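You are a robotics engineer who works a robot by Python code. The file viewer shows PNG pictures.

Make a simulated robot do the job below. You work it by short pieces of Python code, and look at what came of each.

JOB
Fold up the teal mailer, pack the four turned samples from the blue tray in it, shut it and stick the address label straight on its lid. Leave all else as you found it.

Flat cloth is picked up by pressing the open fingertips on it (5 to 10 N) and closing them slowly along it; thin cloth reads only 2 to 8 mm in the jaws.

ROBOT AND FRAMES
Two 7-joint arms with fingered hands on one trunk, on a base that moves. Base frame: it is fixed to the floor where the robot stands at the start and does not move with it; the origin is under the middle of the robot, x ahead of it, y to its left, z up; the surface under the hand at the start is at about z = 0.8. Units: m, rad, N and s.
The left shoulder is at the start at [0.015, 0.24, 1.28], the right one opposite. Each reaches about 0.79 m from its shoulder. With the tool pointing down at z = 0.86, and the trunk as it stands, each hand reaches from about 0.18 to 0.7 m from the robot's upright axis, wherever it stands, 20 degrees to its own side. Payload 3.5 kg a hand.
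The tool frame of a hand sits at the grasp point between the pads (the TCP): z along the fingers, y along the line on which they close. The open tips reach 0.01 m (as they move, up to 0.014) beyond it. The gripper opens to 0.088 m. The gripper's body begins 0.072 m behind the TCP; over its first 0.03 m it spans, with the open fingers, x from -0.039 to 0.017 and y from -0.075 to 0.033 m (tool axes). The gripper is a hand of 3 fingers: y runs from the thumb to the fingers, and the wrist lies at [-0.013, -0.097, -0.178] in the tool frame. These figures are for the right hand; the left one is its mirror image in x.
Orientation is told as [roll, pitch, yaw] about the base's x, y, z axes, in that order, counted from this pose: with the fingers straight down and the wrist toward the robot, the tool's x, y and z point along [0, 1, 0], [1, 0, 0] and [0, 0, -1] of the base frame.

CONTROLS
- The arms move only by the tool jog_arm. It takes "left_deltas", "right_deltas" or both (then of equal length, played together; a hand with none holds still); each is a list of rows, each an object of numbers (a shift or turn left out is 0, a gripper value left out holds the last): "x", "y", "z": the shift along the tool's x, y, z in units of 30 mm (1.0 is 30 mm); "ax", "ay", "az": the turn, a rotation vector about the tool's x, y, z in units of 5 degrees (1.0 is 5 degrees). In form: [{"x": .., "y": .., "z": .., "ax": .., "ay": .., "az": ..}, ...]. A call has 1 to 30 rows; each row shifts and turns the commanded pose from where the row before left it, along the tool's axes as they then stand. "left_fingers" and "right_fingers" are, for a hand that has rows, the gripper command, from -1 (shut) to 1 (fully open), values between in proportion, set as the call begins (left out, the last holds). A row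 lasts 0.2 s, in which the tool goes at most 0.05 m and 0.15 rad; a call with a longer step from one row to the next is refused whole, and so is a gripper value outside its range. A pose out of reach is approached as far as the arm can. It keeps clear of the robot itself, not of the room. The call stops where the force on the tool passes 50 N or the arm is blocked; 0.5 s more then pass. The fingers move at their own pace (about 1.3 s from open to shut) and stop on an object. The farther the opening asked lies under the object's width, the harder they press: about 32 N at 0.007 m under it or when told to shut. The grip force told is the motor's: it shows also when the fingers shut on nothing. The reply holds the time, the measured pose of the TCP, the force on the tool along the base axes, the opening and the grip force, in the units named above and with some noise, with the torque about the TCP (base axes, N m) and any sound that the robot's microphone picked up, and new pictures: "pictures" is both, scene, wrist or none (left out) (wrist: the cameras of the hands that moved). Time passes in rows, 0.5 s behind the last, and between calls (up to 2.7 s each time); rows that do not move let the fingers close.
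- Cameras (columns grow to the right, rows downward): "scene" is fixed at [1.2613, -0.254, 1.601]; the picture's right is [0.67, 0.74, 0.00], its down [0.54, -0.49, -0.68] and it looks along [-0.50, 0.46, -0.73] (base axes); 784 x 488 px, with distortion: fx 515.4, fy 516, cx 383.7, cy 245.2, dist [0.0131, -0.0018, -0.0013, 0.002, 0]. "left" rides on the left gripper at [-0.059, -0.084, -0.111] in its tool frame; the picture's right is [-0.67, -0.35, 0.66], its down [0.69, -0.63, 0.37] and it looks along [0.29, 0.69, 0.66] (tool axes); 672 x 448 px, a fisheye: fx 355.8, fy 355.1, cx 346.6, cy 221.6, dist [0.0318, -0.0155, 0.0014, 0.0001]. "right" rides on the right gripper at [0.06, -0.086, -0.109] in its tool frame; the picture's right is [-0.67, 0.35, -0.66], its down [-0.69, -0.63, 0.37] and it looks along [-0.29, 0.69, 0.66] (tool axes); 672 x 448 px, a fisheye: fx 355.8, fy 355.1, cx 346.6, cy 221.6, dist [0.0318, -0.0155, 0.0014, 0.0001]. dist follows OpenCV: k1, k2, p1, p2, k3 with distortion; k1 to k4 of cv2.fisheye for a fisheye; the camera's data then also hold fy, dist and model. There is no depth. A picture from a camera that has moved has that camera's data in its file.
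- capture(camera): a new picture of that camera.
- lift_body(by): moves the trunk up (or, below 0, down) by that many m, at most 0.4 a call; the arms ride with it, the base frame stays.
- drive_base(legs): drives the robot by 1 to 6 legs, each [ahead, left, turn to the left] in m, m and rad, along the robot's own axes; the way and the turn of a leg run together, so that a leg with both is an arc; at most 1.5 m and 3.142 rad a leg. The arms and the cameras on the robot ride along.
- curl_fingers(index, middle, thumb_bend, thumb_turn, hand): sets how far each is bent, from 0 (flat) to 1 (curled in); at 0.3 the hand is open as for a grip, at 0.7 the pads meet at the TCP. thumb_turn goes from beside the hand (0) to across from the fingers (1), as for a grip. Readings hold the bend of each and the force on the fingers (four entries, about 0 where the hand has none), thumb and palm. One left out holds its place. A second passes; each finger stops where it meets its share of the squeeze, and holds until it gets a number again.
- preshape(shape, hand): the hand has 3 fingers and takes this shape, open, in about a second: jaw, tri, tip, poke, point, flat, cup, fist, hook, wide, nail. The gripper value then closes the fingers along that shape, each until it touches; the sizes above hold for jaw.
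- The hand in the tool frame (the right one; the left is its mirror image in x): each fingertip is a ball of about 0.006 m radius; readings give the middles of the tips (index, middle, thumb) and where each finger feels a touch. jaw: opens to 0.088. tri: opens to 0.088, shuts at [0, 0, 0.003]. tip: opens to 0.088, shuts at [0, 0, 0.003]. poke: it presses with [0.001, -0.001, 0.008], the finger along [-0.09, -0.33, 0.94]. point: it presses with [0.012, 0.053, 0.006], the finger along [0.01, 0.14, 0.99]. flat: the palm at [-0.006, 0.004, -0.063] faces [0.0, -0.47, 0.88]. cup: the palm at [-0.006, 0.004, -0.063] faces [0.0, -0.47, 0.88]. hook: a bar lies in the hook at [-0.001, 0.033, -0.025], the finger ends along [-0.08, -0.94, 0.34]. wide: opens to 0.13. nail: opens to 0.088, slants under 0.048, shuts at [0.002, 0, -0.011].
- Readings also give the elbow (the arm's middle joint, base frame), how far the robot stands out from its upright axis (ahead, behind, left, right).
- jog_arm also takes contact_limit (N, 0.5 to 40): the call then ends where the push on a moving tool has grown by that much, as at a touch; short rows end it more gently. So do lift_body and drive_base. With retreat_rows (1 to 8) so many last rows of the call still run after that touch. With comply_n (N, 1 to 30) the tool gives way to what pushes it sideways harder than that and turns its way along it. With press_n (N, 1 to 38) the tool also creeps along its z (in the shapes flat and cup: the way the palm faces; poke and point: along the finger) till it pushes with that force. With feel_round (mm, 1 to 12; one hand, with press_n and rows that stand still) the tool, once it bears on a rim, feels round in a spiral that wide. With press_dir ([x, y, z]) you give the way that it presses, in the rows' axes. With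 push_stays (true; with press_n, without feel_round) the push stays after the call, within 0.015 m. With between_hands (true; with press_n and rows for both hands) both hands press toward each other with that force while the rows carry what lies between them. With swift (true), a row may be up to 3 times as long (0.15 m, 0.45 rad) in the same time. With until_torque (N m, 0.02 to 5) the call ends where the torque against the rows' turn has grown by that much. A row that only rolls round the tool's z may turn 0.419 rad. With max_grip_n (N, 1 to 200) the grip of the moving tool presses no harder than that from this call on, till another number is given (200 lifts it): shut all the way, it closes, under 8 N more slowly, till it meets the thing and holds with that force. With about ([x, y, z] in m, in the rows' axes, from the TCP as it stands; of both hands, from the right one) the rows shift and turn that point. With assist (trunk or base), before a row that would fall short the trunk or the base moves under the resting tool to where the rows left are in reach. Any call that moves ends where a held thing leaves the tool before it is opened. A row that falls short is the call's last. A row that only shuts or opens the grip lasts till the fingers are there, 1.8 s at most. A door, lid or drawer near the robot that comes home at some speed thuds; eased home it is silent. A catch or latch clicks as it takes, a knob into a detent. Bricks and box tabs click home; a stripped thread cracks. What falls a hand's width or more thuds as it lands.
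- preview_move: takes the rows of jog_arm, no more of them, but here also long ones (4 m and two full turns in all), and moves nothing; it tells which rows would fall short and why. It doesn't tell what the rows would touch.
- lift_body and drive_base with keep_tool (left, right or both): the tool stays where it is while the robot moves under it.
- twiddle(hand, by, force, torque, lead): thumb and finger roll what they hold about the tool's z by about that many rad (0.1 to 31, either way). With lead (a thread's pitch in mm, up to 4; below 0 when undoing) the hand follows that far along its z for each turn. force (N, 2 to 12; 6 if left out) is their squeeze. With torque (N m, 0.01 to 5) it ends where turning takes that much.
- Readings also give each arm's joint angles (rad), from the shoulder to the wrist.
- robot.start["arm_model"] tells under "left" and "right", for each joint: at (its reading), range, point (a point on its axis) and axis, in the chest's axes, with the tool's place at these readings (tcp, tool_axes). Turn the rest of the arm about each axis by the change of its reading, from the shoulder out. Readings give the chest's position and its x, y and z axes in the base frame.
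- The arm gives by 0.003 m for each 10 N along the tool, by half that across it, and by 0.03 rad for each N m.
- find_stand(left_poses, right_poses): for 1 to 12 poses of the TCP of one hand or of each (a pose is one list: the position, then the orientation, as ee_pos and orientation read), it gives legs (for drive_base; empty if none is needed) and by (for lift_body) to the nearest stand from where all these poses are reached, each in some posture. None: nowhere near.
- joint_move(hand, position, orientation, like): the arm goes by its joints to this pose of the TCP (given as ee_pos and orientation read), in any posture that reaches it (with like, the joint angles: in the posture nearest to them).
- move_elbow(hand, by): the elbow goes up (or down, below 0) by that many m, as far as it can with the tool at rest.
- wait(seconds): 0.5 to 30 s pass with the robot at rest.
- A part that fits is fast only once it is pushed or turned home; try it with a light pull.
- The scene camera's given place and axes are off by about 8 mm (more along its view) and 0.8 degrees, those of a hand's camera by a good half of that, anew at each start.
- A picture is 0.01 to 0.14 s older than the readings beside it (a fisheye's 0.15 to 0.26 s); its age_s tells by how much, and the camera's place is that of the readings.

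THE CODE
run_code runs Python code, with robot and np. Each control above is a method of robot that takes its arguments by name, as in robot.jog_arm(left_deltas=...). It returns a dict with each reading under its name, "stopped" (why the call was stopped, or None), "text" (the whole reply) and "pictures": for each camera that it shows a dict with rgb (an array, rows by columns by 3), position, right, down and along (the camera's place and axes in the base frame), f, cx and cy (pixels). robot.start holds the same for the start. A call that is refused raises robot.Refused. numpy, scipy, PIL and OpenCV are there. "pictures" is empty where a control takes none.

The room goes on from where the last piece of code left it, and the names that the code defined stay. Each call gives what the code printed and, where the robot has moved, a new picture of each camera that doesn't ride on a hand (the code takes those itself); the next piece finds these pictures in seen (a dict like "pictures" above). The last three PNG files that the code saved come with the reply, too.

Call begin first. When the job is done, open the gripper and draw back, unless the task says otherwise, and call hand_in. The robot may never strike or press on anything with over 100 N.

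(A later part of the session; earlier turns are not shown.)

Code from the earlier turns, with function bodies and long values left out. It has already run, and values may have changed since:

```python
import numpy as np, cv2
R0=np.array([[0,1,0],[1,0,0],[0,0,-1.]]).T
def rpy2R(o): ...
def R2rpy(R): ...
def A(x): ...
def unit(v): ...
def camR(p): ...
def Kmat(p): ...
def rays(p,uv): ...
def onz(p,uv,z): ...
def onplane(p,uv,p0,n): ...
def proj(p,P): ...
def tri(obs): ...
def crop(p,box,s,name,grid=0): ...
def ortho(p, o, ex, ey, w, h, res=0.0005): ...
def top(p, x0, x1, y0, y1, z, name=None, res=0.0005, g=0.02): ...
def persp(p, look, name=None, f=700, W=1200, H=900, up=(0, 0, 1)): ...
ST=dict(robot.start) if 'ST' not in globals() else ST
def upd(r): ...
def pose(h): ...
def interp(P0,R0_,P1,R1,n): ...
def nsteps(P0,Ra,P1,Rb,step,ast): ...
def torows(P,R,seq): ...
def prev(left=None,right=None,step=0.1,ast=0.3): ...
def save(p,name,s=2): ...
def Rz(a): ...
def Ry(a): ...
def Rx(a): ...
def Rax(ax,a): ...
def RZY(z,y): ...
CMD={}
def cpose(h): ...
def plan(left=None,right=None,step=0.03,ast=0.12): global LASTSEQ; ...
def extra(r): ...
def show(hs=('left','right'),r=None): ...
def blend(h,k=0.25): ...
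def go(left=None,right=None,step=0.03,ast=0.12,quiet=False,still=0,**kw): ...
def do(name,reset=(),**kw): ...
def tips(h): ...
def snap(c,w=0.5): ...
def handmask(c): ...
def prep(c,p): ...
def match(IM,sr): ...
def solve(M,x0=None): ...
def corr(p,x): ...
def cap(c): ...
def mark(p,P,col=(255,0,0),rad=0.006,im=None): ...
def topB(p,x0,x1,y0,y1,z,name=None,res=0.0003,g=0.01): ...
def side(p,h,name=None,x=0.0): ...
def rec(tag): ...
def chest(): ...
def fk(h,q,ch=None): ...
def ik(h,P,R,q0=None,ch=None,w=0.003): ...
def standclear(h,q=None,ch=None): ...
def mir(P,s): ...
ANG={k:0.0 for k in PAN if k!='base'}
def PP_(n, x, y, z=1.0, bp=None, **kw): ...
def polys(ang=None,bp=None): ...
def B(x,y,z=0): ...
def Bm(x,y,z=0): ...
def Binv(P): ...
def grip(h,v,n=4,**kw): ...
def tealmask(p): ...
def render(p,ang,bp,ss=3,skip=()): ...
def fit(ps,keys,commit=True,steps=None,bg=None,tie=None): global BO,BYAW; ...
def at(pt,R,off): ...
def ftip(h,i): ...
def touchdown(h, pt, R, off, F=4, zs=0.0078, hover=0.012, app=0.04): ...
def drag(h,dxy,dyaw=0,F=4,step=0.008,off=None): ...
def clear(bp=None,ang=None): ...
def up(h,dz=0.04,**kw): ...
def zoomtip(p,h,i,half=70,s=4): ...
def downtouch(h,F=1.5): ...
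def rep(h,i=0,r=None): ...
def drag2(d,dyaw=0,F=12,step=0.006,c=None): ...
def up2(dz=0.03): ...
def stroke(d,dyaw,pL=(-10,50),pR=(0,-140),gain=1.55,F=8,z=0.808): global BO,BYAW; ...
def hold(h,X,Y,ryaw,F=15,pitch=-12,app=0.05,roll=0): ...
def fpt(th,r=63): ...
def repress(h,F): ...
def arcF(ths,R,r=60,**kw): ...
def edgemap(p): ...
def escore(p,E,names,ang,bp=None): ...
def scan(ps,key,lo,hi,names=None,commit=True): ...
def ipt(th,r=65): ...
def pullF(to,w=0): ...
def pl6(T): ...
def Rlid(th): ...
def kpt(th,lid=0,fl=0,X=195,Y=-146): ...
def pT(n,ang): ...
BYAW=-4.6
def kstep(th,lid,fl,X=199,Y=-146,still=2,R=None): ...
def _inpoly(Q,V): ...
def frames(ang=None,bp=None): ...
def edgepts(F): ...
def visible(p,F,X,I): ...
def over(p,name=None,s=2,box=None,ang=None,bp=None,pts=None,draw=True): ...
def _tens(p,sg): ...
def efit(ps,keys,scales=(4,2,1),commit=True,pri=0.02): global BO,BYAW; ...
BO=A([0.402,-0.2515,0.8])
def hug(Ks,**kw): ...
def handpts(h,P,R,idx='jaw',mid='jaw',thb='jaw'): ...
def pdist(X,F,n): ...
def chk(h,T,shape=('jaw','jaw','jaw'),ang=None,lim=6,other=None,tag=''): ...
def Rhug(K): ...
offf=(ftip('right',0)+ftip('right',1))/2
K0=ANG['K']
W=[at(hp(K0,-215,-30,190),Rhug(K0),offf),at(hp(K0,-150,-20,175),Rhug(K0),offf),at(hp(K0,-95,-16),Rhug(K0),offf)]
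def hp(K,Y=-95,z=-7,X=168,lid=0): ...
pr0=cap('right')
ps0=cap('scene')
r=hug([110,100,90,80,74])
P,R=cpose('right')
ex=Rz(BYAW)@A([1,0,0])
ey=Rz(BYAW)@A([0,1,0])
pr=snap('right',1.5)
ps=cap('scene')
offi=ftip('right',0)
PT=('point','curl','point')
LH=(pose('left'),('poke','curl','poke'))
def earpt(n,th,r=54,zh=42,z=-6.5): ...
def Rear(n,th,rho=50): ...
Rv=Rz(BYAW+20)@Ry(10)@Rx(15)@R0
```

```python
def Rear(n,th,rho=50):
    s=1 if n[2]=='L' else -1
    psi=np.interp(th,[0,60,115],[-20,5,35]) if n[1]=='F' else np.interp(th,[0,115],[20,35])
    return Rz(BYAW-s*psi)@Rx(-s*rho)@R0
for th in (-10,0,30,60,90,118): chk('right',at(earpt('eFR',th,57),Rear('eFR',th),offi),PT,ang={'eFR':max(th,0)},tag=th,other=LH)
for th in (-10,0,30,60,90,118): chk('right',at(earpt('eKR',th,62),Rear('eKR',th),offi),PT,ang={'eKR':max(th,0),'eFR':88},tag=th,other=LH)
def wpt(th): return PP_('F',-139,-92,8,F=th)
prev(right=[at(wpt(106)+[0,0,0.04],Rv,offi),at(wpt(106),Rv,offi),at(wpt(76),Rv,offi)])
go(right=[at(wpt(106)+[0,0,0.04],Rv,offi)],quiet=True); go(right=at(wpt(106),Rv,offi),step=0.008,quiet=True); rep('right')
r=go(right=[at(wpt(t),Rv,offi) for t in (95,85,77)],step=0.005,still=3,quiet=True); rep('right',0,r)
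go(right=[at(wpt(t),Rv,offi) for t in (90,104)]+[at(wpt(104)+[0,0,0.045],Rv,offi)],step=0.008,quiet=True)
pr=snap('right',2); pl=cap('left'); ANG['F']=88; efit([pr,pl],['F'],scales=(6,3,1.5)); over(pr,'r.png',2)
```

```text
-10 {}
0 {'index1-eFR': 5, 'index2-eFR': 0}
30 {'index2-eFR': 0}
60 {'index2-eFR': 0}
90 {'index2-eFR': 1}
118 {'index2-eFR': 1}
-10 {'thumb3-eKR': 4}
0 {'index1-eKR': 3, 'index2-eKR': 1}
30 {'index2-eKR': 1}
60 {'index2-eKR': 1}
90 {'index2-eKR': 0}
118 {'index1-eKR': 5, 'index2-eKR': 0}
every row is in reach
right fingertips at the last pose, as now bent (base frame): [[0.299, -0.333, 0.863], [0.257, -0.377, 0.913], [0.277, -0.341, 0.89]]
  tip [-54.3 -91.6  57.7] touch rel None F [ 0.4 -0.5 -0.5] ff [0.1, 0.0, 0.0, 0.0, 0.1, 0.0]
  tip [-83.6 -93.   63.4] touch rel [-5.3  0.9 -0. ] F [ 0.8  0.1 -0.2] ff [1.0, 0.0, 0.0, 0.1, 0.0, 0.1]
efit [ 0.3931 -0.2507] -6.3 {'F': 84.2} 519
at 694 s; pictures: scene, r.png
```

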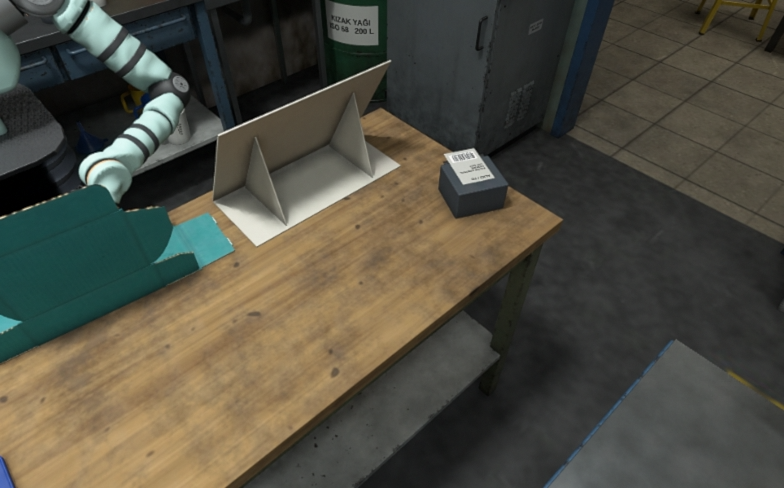

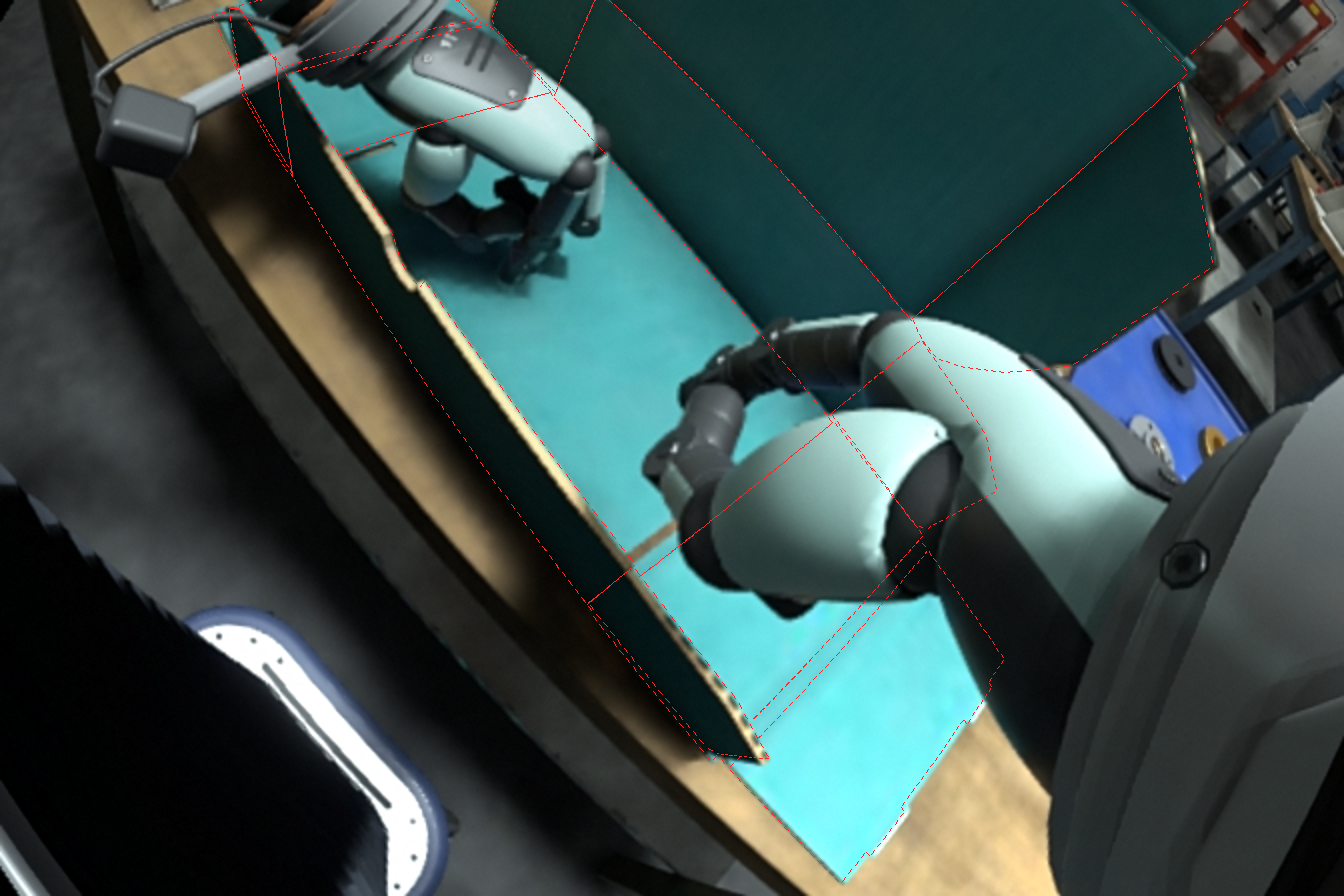

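```python
import glob,os
for f in sorted(glob.glob('/workdir/runs/start0/lib*.py'), key=lambda s:int(''.join(c for c in os.path.basename(s) if c.isdigit()))):
    print('#####',f); print(open(f).read())
```

```text
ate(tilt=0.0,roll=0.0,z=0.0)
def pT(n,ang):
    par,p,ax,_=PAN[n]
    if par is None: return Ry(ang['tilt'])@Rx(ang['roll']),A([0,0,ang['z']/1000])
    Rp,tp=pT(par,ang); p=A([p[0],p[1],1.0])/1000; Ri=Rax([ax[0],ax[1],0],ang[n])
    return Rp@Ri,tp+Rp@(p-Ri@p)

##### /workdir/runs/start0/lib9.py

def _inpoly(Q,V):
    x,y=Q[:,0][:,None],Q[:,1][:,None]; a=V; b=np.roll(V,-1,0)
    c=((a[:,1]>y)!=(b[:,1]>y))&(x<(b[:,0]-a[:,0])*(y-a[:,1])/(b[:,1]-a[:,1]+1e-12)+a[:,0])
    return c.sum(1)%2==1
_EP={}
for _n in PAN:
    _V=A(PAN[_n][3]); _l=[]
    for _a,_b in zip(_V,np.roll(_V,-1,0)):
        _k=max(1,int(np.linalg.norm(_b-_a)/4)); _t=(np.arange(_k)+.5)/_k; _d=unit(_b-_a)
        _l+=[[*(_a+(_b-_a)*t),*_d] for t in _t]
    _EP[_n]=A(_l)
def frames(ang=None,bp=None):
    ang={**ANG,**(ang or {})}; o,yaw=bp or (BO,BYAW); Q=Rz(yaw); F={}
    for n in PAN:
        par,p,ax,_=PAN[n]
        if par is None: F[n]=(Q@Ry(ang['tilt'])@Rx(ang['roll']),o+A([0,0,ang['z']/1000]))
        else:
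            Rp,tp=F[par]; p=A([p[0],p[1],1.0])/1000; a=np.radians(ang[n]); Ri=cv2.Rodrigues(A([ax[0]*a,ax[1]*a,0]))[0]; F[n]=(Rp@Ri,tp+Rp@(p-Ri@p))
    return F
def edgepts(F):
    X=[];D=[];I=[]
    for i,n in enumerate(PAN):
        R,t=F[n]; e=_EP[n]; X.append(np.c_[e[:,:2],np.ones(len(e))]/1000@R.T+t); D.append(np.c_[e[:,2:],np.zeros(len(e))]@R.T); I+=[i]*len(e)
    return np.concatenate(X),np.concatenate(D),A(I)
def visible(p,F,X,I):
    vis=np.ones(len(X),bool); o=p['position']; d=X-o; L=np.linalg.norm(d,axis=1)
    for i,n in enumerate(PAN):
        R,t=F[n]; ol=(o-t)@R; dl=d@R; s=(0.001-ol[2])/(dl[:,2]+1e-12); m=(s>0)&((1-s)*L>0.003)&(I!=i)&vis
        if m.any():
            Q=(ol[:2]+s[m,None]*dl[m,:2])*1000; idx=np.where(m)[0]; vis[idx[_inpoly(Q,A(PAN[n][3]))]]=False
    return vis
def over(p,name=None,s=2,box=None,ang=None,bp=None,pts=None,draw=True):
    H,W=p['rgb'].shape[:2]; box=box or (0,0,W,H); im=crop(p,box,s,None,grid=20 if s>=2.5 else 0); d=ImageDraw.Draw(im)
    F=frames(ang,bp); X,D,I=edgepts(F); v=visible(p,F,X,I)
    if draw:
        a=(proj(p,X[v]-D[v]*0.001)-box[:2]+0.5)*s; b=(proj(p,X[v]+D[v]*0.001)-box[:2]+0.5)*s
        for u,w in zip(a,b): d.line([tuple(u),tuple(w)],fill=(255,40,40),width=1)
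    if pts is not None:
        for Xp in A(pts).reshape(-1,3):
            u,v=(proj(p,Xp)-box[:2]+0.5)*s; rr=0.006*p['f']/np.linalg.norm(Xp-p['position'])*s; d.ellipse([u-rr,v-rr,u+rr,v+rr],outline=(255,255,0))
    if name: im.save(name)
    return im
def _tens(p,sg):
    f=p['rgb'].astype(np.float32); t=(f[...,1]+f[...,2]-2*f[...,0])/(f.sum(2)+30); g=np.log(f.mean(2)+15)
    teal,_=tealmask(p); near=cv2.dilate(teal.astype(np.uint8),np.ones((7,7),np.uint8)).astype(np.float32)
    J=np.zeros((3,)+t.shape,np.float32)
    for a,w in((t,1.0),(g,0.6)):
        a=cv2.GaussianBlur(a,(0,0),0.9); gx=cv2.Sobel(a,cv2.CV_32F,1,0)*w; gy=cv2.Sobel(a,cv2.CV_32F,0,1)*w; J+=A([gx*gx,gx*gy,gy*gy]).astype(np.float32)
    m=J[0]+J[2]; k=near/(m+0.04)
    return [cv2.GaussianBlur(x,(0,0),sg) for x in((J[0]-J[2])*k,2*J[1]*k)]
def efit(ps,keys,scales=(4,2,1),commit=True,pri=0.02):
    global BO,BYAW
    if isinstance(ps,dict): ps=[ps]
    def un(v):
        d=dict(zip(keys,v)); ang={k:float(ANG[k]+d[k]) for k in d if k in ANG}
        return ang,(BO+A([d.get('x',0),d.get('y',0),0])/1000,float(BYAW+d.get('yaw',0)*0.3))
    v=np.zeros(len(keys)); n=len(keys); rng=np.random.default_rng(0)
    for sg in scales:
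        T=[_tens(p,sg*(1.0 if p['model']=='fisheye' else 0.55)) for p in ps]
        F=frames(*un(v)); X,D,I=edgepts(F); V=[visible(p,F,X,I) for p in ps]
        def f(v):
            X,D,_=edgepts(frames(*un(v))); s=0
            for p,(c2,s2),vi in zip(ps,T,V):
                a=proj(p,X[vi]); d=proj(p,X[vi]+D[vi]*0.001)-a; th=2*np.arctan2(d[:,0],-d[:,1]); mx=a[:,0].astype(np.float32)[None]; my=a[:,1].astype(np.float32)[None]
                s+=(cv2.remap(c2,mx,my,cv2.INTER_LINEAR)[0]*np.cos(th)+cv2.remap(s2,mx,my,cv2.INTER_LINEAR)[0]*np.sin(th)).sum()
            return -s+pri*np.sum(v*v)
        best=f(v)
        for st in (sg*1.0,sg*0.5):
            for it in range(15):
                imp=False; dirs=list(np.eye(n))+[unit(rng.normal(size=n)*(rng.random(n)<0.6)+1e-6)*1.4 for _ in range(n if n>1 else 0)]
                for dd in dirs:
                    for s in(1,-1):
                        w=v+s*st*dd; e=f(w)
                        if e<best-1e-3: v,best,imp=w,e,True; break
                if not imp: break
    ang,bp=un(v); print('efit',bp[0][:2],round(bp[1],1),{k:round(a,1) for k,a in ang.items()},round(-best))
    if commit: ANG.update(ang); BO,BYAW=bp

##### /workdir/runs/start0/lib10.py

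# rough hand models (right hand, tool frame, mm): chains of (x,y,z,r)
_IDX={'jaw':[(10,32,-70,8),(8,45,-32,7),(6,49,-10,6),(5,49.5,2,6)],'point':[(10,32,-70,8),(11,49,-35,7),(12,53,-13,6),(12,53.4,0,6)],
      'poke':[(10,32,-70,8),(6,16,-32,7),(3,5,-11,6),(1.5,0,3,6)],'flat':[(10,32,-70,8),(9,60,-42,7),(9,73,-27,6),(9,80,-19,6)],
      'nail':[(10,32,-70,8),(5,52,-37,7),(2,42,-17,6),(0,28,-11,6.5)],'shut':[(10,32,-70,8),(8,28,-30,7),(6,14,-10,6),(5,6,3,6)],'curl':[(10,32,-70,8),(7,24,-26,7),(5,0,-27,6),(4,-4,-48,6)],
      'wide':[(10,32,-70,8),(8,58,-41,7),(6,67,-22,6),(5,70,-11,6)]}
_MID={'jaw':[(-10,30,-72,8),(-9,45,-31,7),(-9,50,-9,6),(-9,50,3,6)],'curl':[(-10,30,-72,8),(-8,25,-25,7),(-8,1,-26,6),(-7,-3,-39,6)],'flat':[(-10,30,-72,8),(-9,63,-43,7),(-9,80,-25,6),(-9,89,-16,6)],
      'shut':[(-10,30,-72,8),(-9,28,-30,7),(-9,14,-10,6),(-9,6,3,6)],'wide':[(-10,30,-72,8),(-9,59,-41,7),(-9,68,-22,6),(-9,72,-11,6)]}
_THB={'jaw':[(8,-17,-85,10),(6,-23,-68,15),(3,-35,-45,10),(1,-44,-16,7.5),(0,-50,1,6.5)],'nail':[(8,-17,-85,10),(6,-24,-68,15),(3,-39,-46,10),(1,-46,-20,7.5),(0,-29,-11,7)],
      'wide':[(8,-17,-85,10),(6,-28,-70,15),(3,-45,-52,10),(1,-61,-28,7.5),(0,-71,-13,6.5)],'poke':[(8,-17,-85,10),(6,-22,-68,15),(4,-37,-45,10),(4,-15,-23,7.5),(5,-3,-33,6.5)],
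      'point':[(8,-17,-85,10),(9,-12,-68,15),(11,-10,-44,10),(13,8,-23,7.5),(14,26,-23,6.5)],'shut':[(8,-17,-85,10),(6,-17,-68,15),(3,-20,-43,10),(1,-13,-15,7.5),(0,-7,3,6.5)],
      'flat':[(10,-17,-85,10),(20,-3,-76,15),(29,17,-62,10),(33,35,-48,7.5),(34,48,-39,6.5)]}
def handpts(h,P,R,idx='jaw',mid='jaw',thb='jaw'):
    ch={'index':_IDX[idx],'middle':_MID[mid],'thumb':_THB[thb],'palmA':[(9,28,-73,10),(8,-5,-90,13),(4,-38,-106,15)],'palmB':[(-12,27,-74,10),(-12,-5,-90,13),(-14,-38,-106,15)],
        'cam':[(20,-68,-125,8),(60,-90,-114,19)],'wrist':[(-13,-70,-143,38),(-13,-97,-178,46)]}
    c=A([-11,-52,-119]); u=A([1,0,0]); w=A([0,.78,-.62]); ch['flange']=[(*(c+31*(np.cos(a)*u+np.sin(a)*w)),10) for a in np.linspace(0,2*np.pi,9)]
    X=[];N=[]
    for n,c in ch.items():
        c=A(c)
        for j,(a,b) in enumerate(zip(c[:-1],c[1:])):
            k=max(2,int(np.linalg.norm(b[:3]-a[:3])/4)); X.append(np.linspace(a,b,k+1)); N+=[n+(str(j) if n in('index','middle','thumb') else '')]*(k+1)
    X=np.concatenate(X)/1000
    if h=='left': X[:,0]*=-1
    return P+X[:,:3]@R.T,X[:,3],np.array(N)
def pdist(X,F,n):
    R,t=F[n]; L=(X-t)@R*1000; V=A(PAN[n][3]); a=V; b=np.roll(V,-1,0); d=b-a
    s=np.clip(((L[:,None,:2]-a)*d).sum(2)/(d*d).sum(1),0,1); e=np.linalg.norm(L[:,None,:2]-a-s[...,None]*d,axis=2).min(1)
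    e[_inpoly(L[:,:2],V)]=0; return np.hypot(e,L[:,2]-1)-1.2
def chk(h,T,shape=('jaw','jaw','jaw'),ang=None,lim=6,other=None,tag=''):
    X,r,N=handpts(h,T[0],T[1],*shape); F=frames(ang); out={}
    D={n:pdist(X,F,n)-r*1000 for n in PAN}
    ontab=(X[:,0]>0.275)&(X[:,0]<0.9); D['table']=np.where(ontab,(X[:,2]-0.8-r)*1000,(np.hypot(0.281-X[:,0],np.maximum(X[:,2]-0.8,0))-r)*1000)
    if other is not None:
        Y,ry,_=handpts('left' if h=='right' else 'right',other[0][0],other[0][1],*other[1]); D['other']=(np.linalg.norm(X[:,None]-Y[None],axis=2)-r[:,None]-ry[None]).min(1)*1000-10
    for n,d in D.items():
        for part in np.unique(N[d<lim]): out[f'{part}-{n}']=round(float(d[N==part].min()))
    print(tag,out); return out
at 694 s; pictures: none, as the robot has not moved
```

```python
print(ANG,BO,BYAW)
show()
pS=cap('scene'); pR=cap('right'); pL=cap('left')
over(pS,'a.png',s=3,box=(150,150,520,440)); over(pR,'b.png',s=2); over(pL,'c.png',s=2)
```

```text
{'F': 84.25, 'K': 86.71570696913132, 'lid': -0.3173743732997172, 'tuck': -2.1093164962738964, 'eFL': 0.0, 'eKL': 0.0, 'oL': 0.0, 'sL': 0.0, 'iL': 0.0, 'dL': 0.9191590766251191, 'eFR': 0.3718760184194475, 'eKR': 1.8245182608691979, 'oR': 0.0, 'sR': 0.0, 'iR': 0.0, 'dR': 43.154557805573226, 'tilt': 0.0, 'roll': 0.0, 'z': 0.0} [ 0.3931 -0.2507  0.8   ] -6.348980645971511
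left p [0.38, -0.2323, 0.8098] o [ -0.1 -12.9 -49.1] F [5.4, -6.3, 23.1] T [-0.13, 0.02, 0.06] op 0.0005 gf 0.1 ff [23.2, 0.0, 0.1, 0.0, 0.0, 0.0] elb [0.1296, 0.109, 0.9805]
right p [0.2791, -0.3593, 0.9107] o [15.  10.  13.7] F [0.7, 0.9, -0.2] T [-0.03, -0.01, 0.0] op 0.0804 gf 0.1 ff [0.0, 0.1, 0.0, 0.0, 0.1, 0.0] elb [0.1304, -0.6745, 0.9849]
at 694 s; pictures: a.png, b.png, c.png
```

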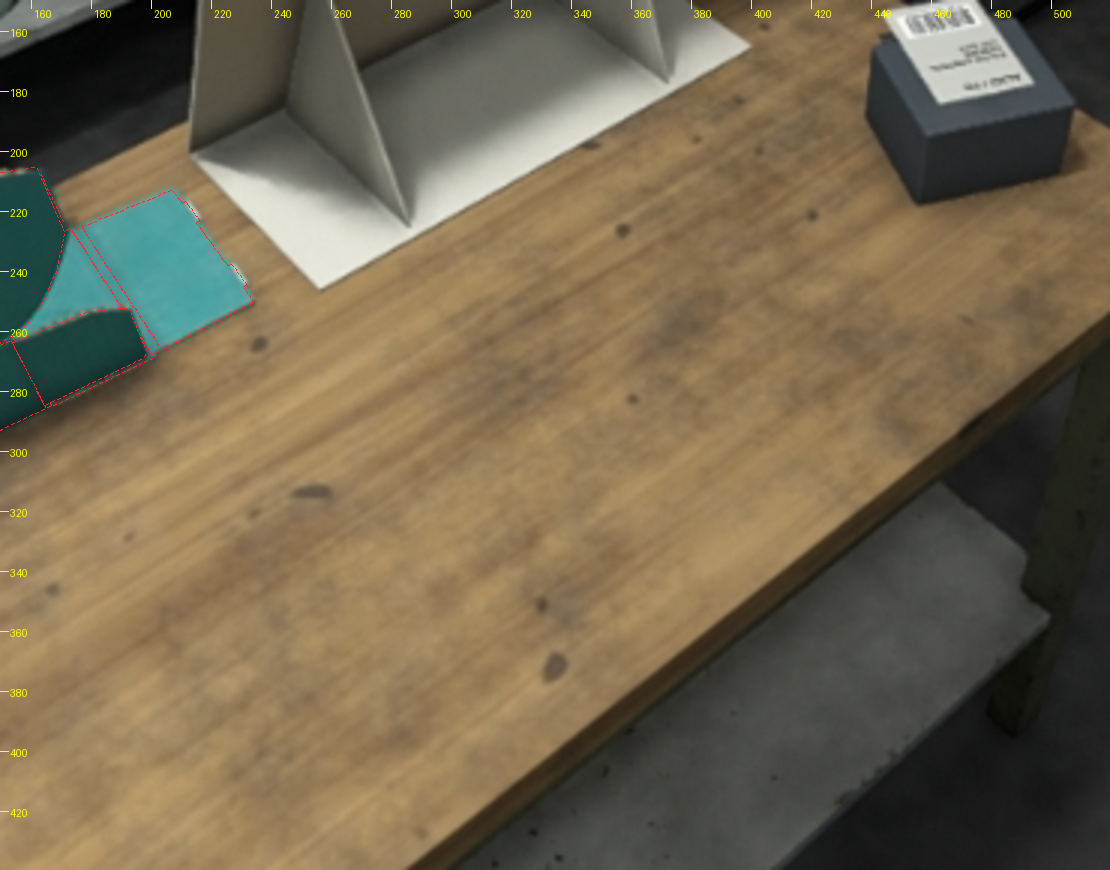

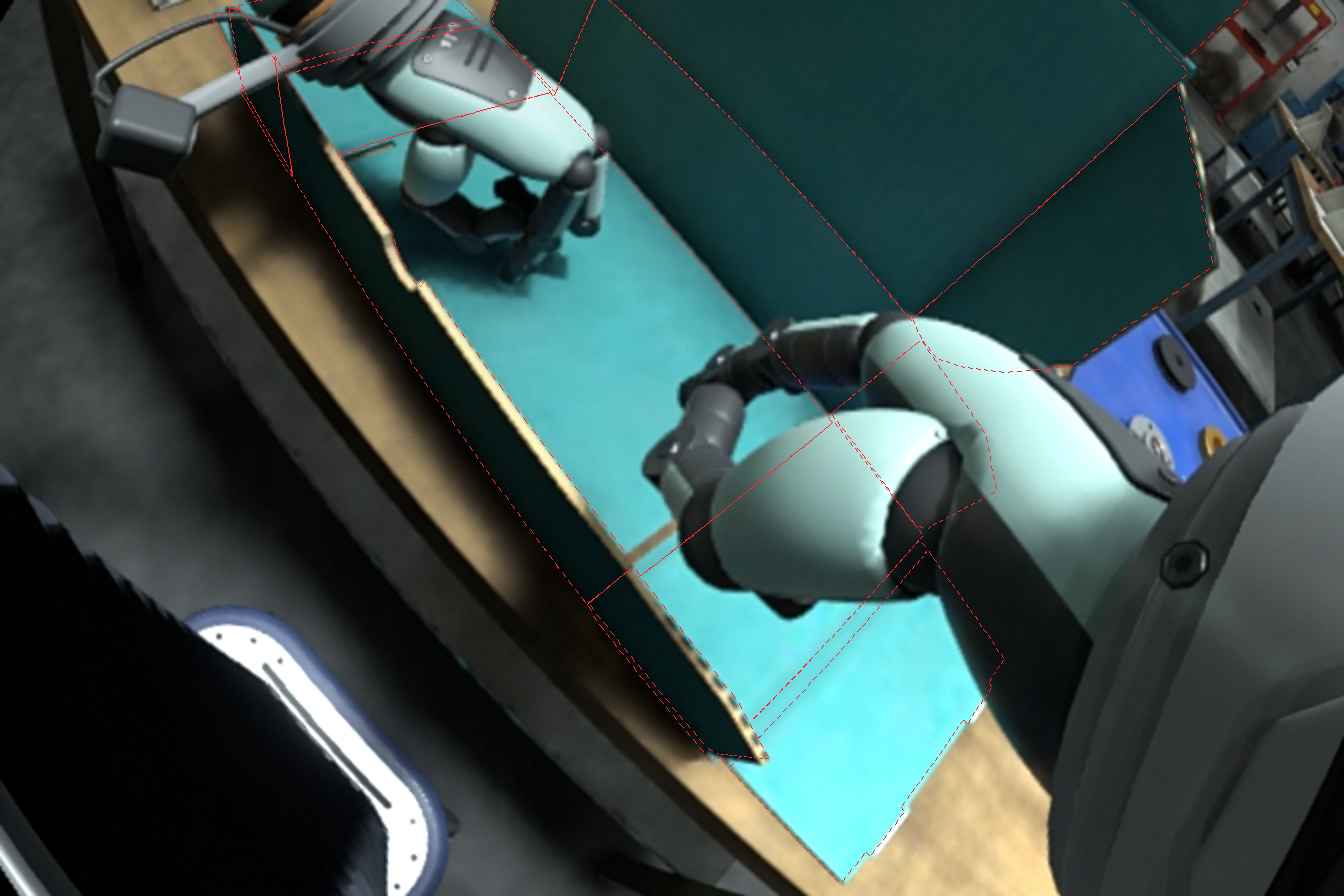

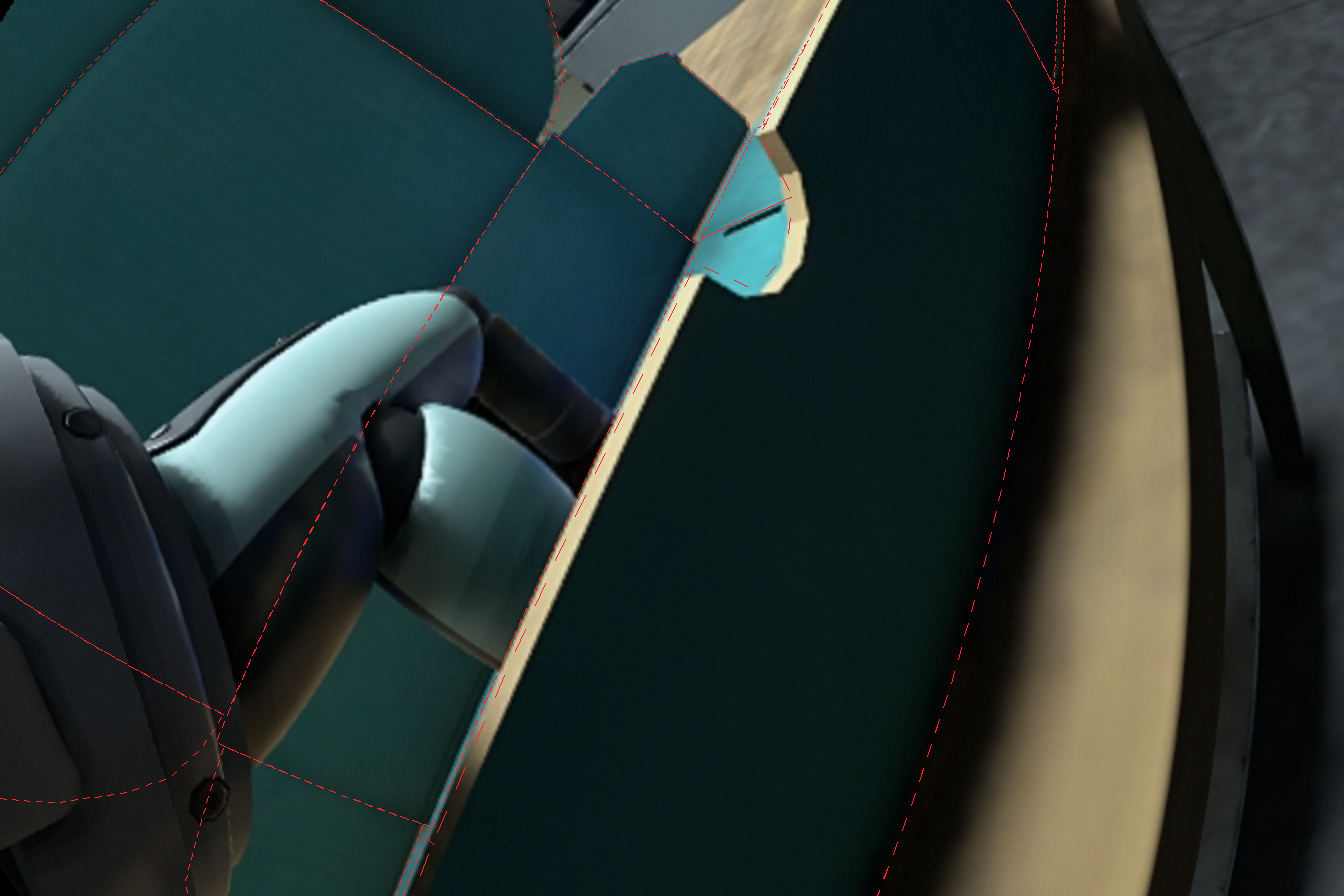

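```python
PT=('point','curl','point'); PK=('poke','curl','poke')
oth=(pose('left'),PK)
offi=ftip('right',0); print(offi)
n='eFR'
T0=at(earpt(n,-12,57),Rear(n,-12),offi)
Tup=(T0[0]+[0,0,0.07],T0[1])
print(Binv(T0[0]+T0[1]@offi))
for k,T in enumerate(interp(*cpose('right'),*Tup,4)+interp(*Tup,*T0,3)): chk('right',T,PT,other=oth,tag=f'app{k}',lim=8)
for th in (-5,0,30,60,90,105,118): chk('right',at(earpt(n,th,57),Rear(n,th),offi),PT,ang={n:max(th,0)},other=oth,tag=th)
prev(right=[Tup,T0]+[at(earpt(n,th,57),Rear(n,th),offi) for th in (0,30,60,90,116)])
```

```text
[0.0125 0.0531 0.0004]
[-0.1008 -0.1712  0.0409]
app0 {}
app1 {}
app2 {}
app3 {}
app4 {}
app5 {}
app6 {}
-5 {'index2-eFR': 5}
0 {'index1-eFR': 3, 'index2-eFR': 0}
30 {'index2-eFR': 0}
60 {'index2-eFR': 1}
90 {'index2-eFR': 1}
105 {'index2-eFR': 1}
118 {'index2-eFR': 1}
right hand would fall short: row 2, 3, 4, 5, 6 (row 2: joint 4 at its end (1 is at the shoulder); short by 0.019 m and 0.279 rad; another posture of the arm reaches the last pose; with assist the robot looks for a place from which the rows are in reach)
right fingertips at the last pose, as now bent (base frame): [[0.356, -0.347, 0.849], [0.328, -0.419, 0.864], [0.339, -0.373, 0.866]]
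at 694 s; pictures: scene
```

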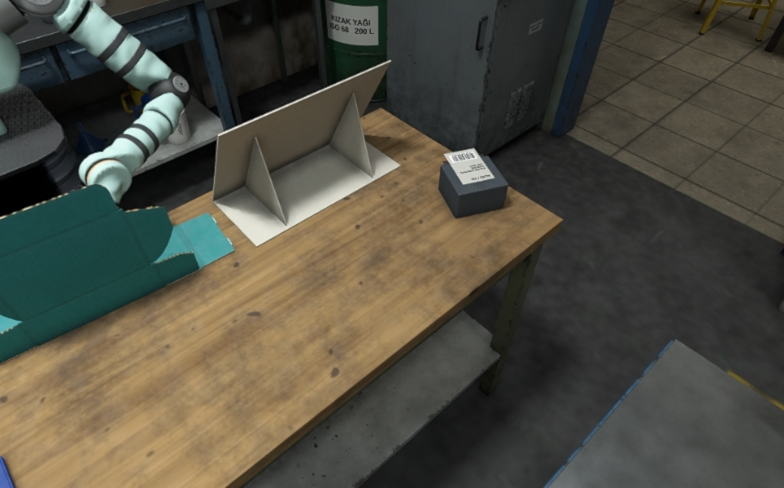

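```python
repress('left',4)
r=do('drive_base',legs=[[-0.11,0,0]],keep_tool='both'); show(); print(ST['robot x, y, heading'] if 'robot x, y, heading' in ST else [ (k,ST[k]) for k in ST if k.startswith('robot')])
repress('left',20)
prev(right=[Tup,T0]+[at(earpt(n,th,57),Rear(n,th),offi) for th in (0,30,60,90,116)])
print(standclear('left'))
```

```text
tip [-29.5  23.6   9.7] touch rel [-0.9 -3.3 -6.4] F [0.8 0.5 4.5] ff [4.7, 0.0, 0.0, 0.0, 0.1, 0.1]
   [-0.0038, -0.0102, -0.0032]
left p [0.3761, -0.2283, 0.8112] o [  0.1 -12.3 -49.3] F [-0.7, 0.5, 3.5] T [-0.02, -0.01, -0.03] op 0.0005 gf 0.0 ff [3.0, 0.1, 0.0, 0.0, 0.1, 0.0] elb [0.0996, 0.0854, 1.0166]
right p [0.2794, -0.3576, 0.9124] o [14.8 10.  13.8] F [0.3, -0.1, 0.3] T [0.03, 0.0, -0.02] op 0.0804 gf 0.1 ff [0.0, 0.1, 0.0, 0.0, 0.1, 0.1] elb [0.079, -0.6585, 1.0039]
[-0.1132, -0.2842, -0.003]
  tip [-16.3  15.    7.8] touch rel [ 2.2 -5.1 -5.5] F [ 2.7 -1.8 18.4] ff [18.5, 0.0, 0.0, 0.0, 0.0, 0.0]
   [-0.0009, 0.0025, 0.0026]
every row is in reach
right fingertips at the last pose, as now bent (base frame): [[0.354, -0.348, 0.847], [0.326, -0.42, 0.862], [0.338, -0.375, 0.864]]
0.146
at 702 s; pictures: scene
```

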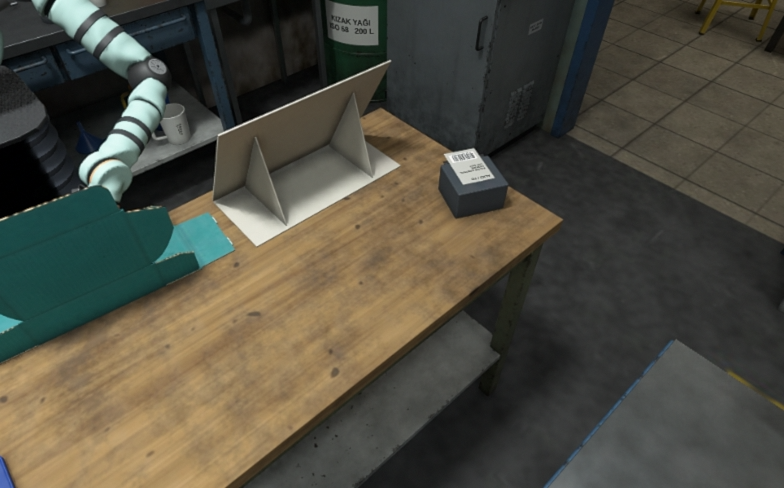

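```python
pS=cap('scene'); pR=cap('right'); pL=cap('left')
efit([pS,pR,pL],['x','y','yaw','F','K'],scales=(2,1))
n='eFR'
T0=at(earpt(n,-12,57),Rear(n,-12),offi); Tup=(T0[0]+[0,0,0.07],T0[1])
r=go(right=[Tup,T0],step=0.02)
for ths in ((0,10,20),(30,40,50),(60,70,80),(90,100)):
    r=go(right=[at(earpt(n,th,57),Rear(n,th),offi) for th in ths],step=0.01,quiet=True); print(ths[-1],end=''); rep('right',0,r)
    if r['stopped'] or r['short']: break
pR=snap('right'); pL=cap('left'); over(pR,'b.png',s=2,ang={n:100}); over(pL,'c.png',s=2)
```

```text
efit [ 0.3919 -0.2492] -6.5 {'F': 81.5, 'K': 85.4} 967
right p [0.2179, -0.3935, 0.8309] o [ 49.8  -0.2 -26.5] F [0.2, -0.6, -0.1] T [0.0, 0.01, -0.02] op 0.0804 gf 0.0 ff [0.1, 0.1, 0.1, 0.1, 0.0, 0.0] elb [-0.1714, -0.6308, 0.9557]
20  tip [ -73.1 -176.1   41.5] touch rel [4.9 4.9 0.8] F [-0.6 -0.2  0.8] ff [0.7, 0.0, 0.0, 0.0, 0.0, 0.1]
50  tip [ -44.8 -163.    47.2] touch rel [4.9 6.4 0.6] F [ 0.1  0.3 -0.6] ff [0.8, 0.1, 0.0, 0.1, 0.0, 0.0]
80  tip [ -30.6 -137.5   48.6] touch rel [3.5 5.7 0.3] F [ 0.1 -0.5 -1.1] ff [0.9, 0.1, 0.0, 0.0, 0.1, 0.1]
100  tip [ -26.3 -117.    52.2] touch rel [0.8 7.5 0.9] F [-0.8 -1.1  0.5] ff [0.8, 0.0, 0.0, 0.1, 0.0, 0.0]
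at 712 s; pictures: scene, b.png, c.png
```

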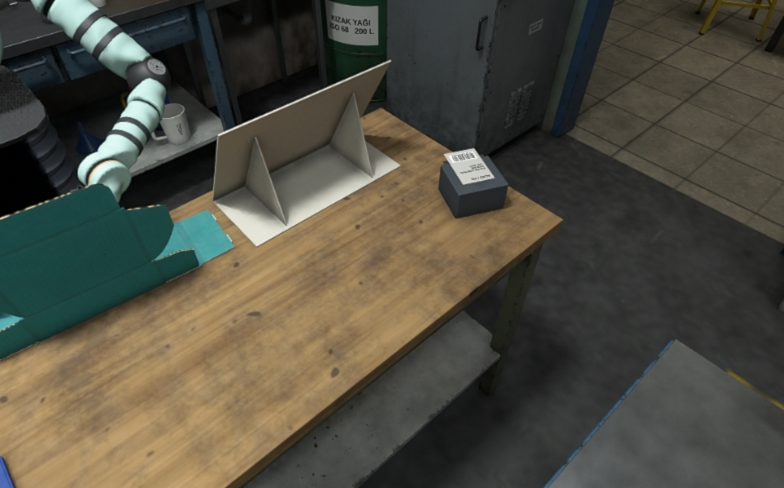

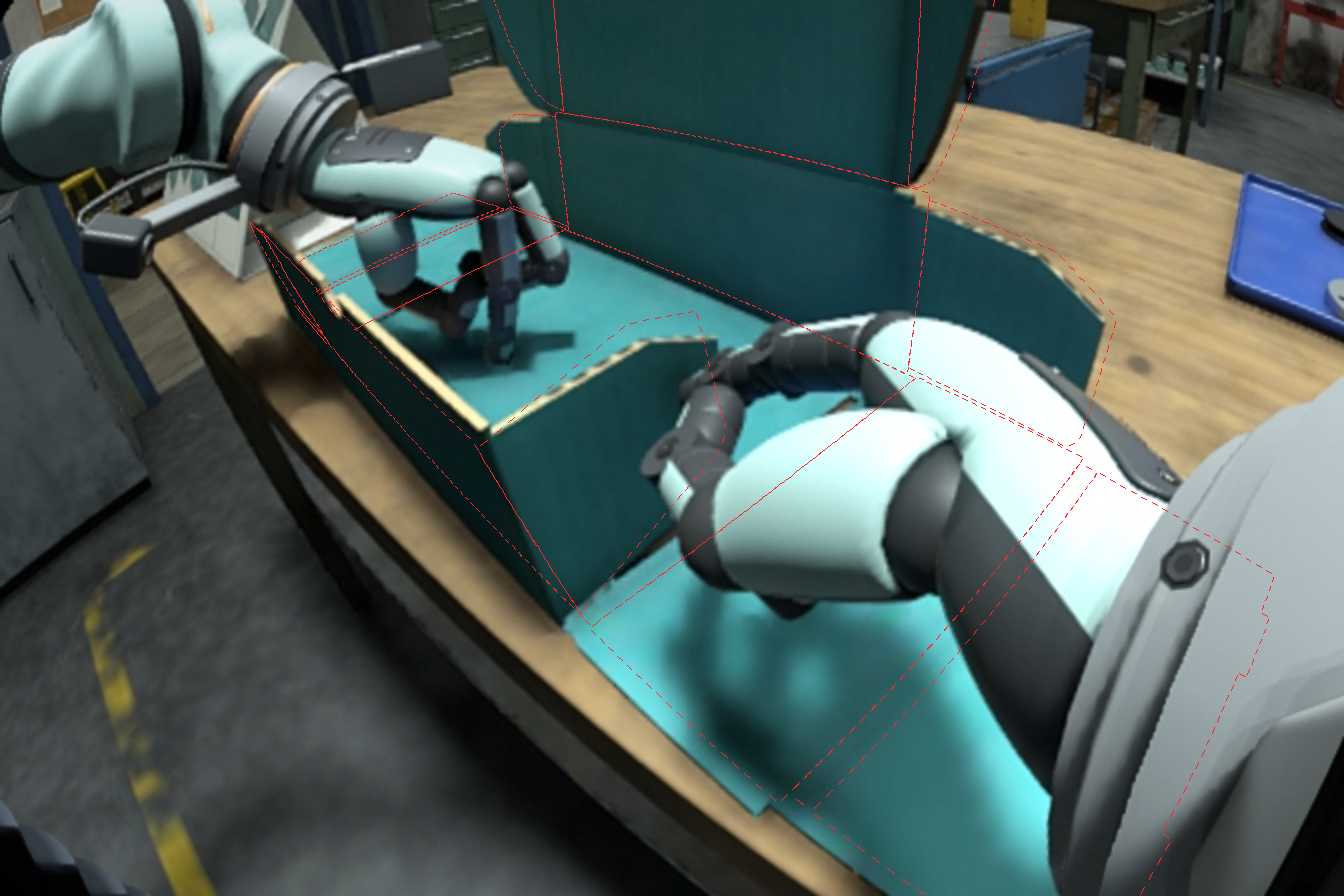

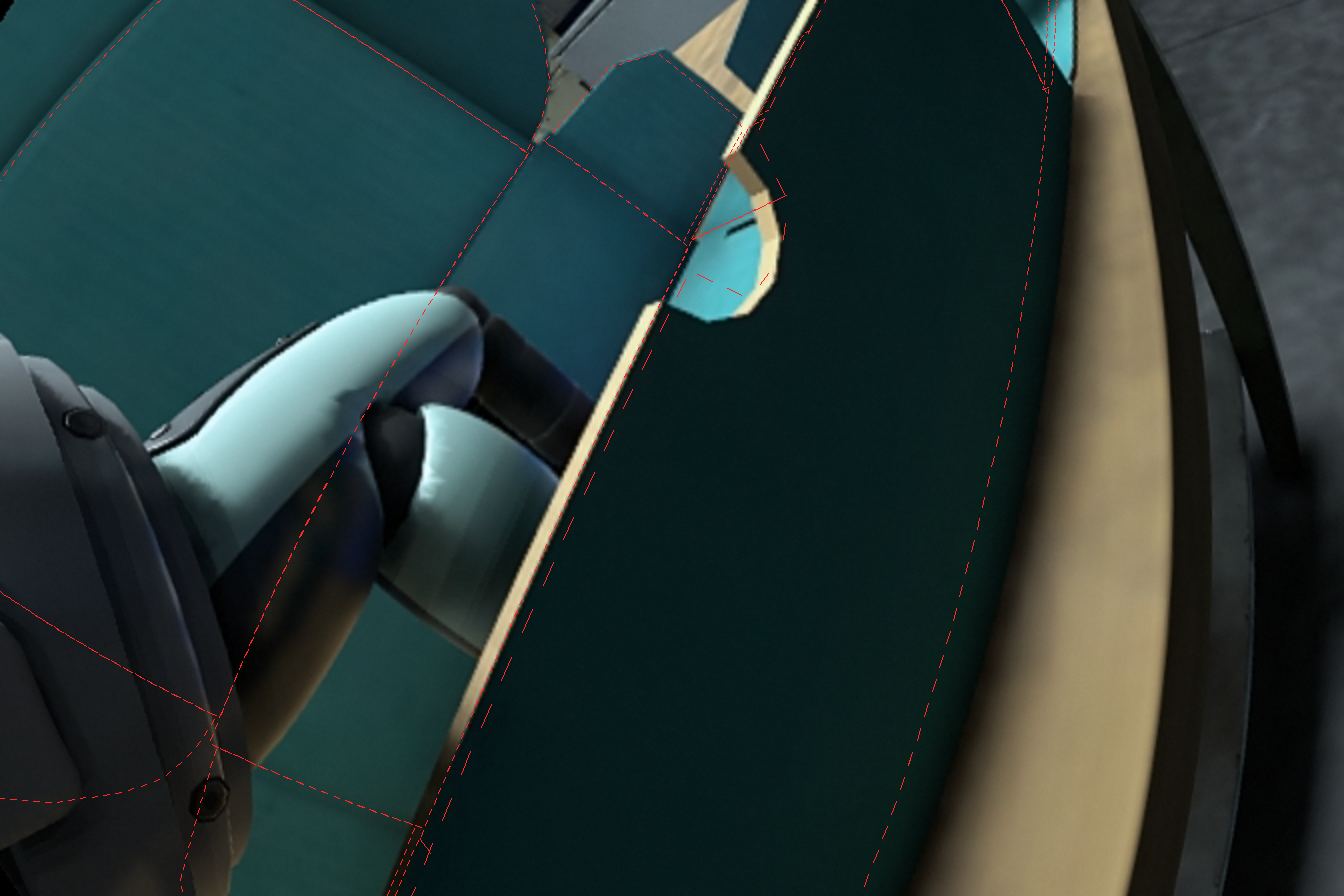

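```python
ANG['eFR']=95; pS=cap('scene')
efit([pS,pR,pL],['x','y','yaw','F','K','eFR'],scales=(4,2,1))
r=go(right=[at(earpt(n,th,55),Rear(n,th),offi) for th in (105,112,117)],step=0.008,quiet=True); rep('right',0,r)
pR=snap('right'); ANG['eFR']=113; efit([cap('scene'),pR,cap('left')],['x','y','yaw','F','K','eFR'],scales=(3,2,1))
over(pR,'a.png',s=1.5)
r=go(right=[at(earpt(n,th,55),Rear(n,th),offi) for th in (100,80,65)],step=0.012,quiet=True); rep('right',0,r)
pR=snap('right'); ANG['eFR']=85; efit([cap('scene'),pR,cap('left')],['x','y','yaw','F','K','eFR'],scales=(4,2,1))
over(pR,'b.png',s=1.5)
```

```text
efit [ 0.3852 -0.2465] -6.2 {'F': 90.0, 'K': 85.9, 'eFR': 95.3} 868
  tip [ -27.  -100.6   41.4] touch rel [2.1 7.4 1.3] F [ 0.5 -0.3  0. ] ff [0.8, 0.0, 0.1, 0.1, 0.0, 0.1]
efit [ 0.3851 -0.2457] -6.3 {'F': 90.2, 'K': 86.1, 'eFR': 113.7} 842
  tip [ -31.  -148.6   40.1] touch rel None F [-0.5  0.2 -0.8] ff [0.1, 0.0, 0.0, 0.0, 0.0, 0.0]
efit [ 0.3867 -0.2458] -6.4 {'F': 87.7, 'K': 85.0, 'eFR': 75.1} 933
at 717 s; pictures: scene, a.png, b.png
```

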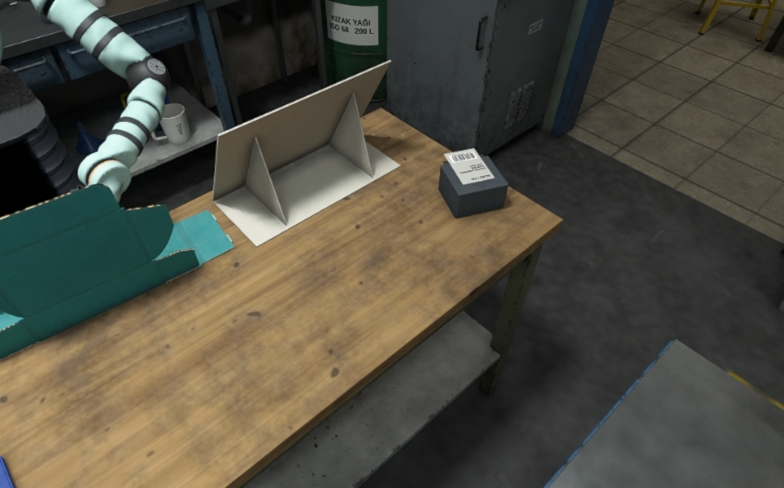

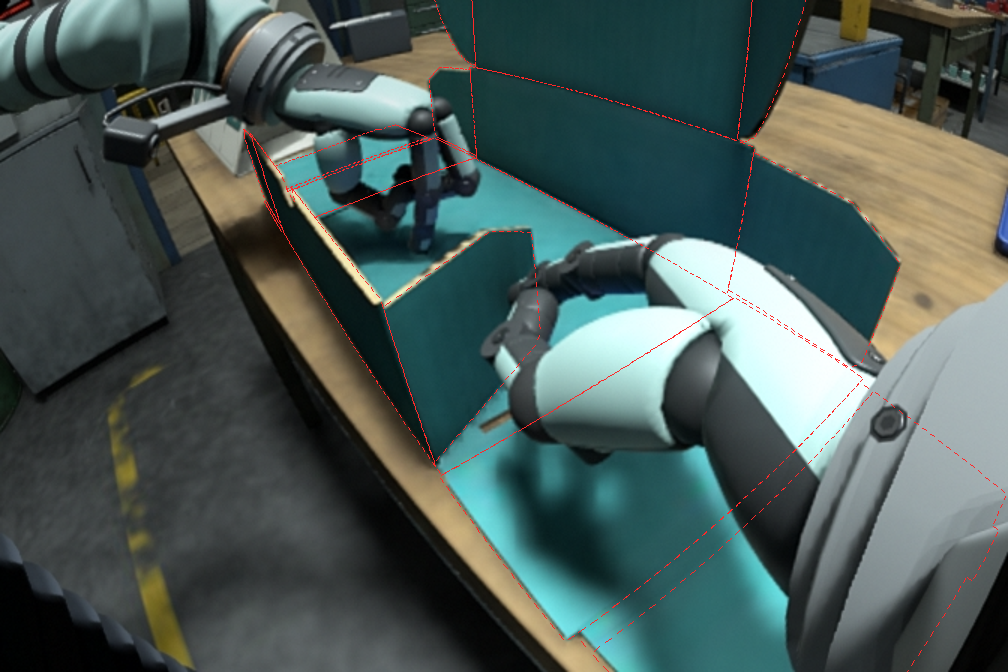

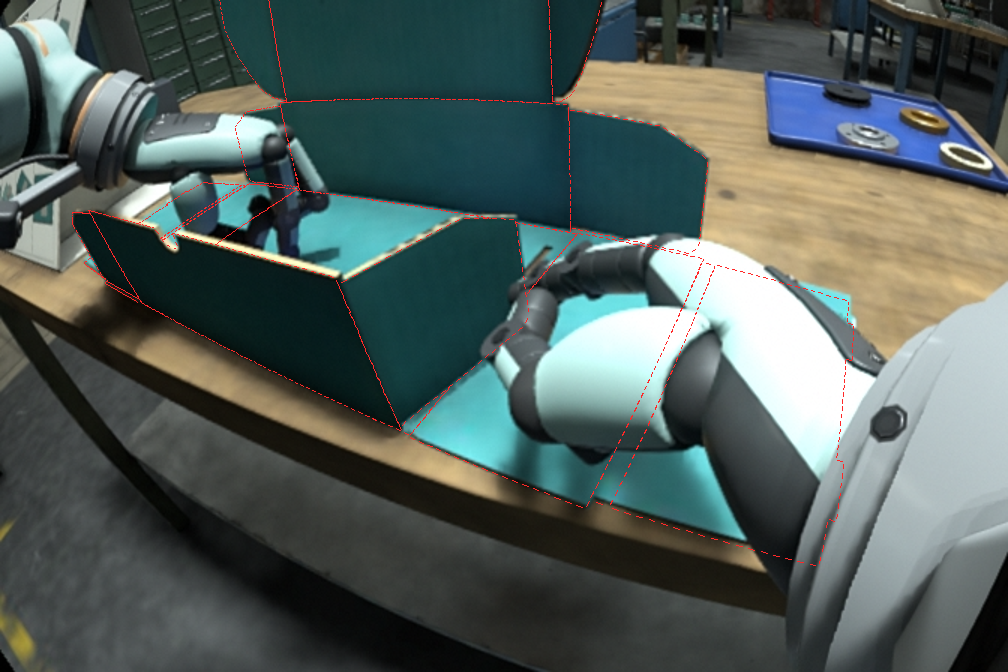

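```python
for th in (118,126): chk('right',at(earpt(n,th,55),Rear(n,th),offi),PT,ang={n:th},other=(pose('left'),PK),tag=th)
r=go(right=[at(earpt(n,th,55),Rear(n,th),offi) for th in (80,95,110,120,126)],step=0.01,quiet=True); rep('right',0,r)
r=go(right=[at(earpt(n,th,55),Rear(n,th),offi) for th in (110,90,70)],step=0.012,quiet=True); rep('right',0,r)
pR=snap('right'); ANG['eFR']=85; efit([cap('scene'),pR,cap('left')],['x','y','yaw','F','K','eFR','eKR'],scales=(4,2,1))
over(pR,'b.png',s=1.5)
n='eKR'
T0=at(earpt(n,-12,62),Rear(n,-12),offi)
Ta=at(Bm(-20,-215,60),Rear(n,0),offi); Tb=at(Bm(100,-215,50),Rear(n,0),offi)
oth=(pose('left'),PK)
for k,T in enumerate(interp(*cpose('right'),*Ta,3)+interp(*Ta,*Tb,5)+interp(*Tb,*T0,3)): chk('right',T,PT,other=oth,tag=f'app{k}',lim=8)
for th in (-5,0,30,60,90,105,118,126): chk('right',at(earpt(n,th,62),Rear(n,th),offi),PT,ang={n:max(th,0)},other=oth,tag=th)
prev(right=[Ta,Tb,T0]+[at(earpt(n,th,62),Rear(n,th),offi) for th in (0,30,60,90,126)])
```

```text
118 {'index2-eFR': 1}
126 {'index2-eFR': 1}
  tip [-31.4 -94.9  45.3] touch rel [1.6 7.3 0.6] F [-0.5 -0.6 -0.5] ff [0.8, 0.1, 0.0, 0.0, 0.1, 0.0]
  tip [ -30.2 -145.4   44.3] touch rel None F [-0.8 -0.7  0.3] ff [0.0, 0.0, 0.0, 0.0, 0.0, 0.0]
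efit [ 0.385  -0.2452] -6.1 {'F': 86.6, 'K': 85.8, 'eFR': 79.9, 'eKR': 0.9} 978
app0 {}
app1 {}
app2 {}
app3 {}
app4 {}
app5 {}
app6 {}
app7 {}
app8 {}
app9 {}
app10 {'thumb3-eKR': 4}
-5 {}
0 {'index1-eKR': 3, 'index2-eKR': 1}
30 {'index2-eKR': 1}
60 {'index2-eKR': 1}
90 {'index2-eKR': 1}
105 {'index2-eKR': 0}
118 {'thumb2-eFR': -1, 'thumb3-eFR': -1, 'index1-eKR': 5, 'index2-eKR': 0}
126 {'thumb2-eFR': 0, 'thumb3-eFR': 1, 'index1-eKR': 4, 'index2-eKR': 0}
every row is in reach
right fingertips at the last pose, as now bent (base frame): [[0.401, -0.337, 0.846], [0.374, -0.408, 0.861], [0.385, -0.362, 0.864]]
at 722 s; pictures: scene, b.png
```

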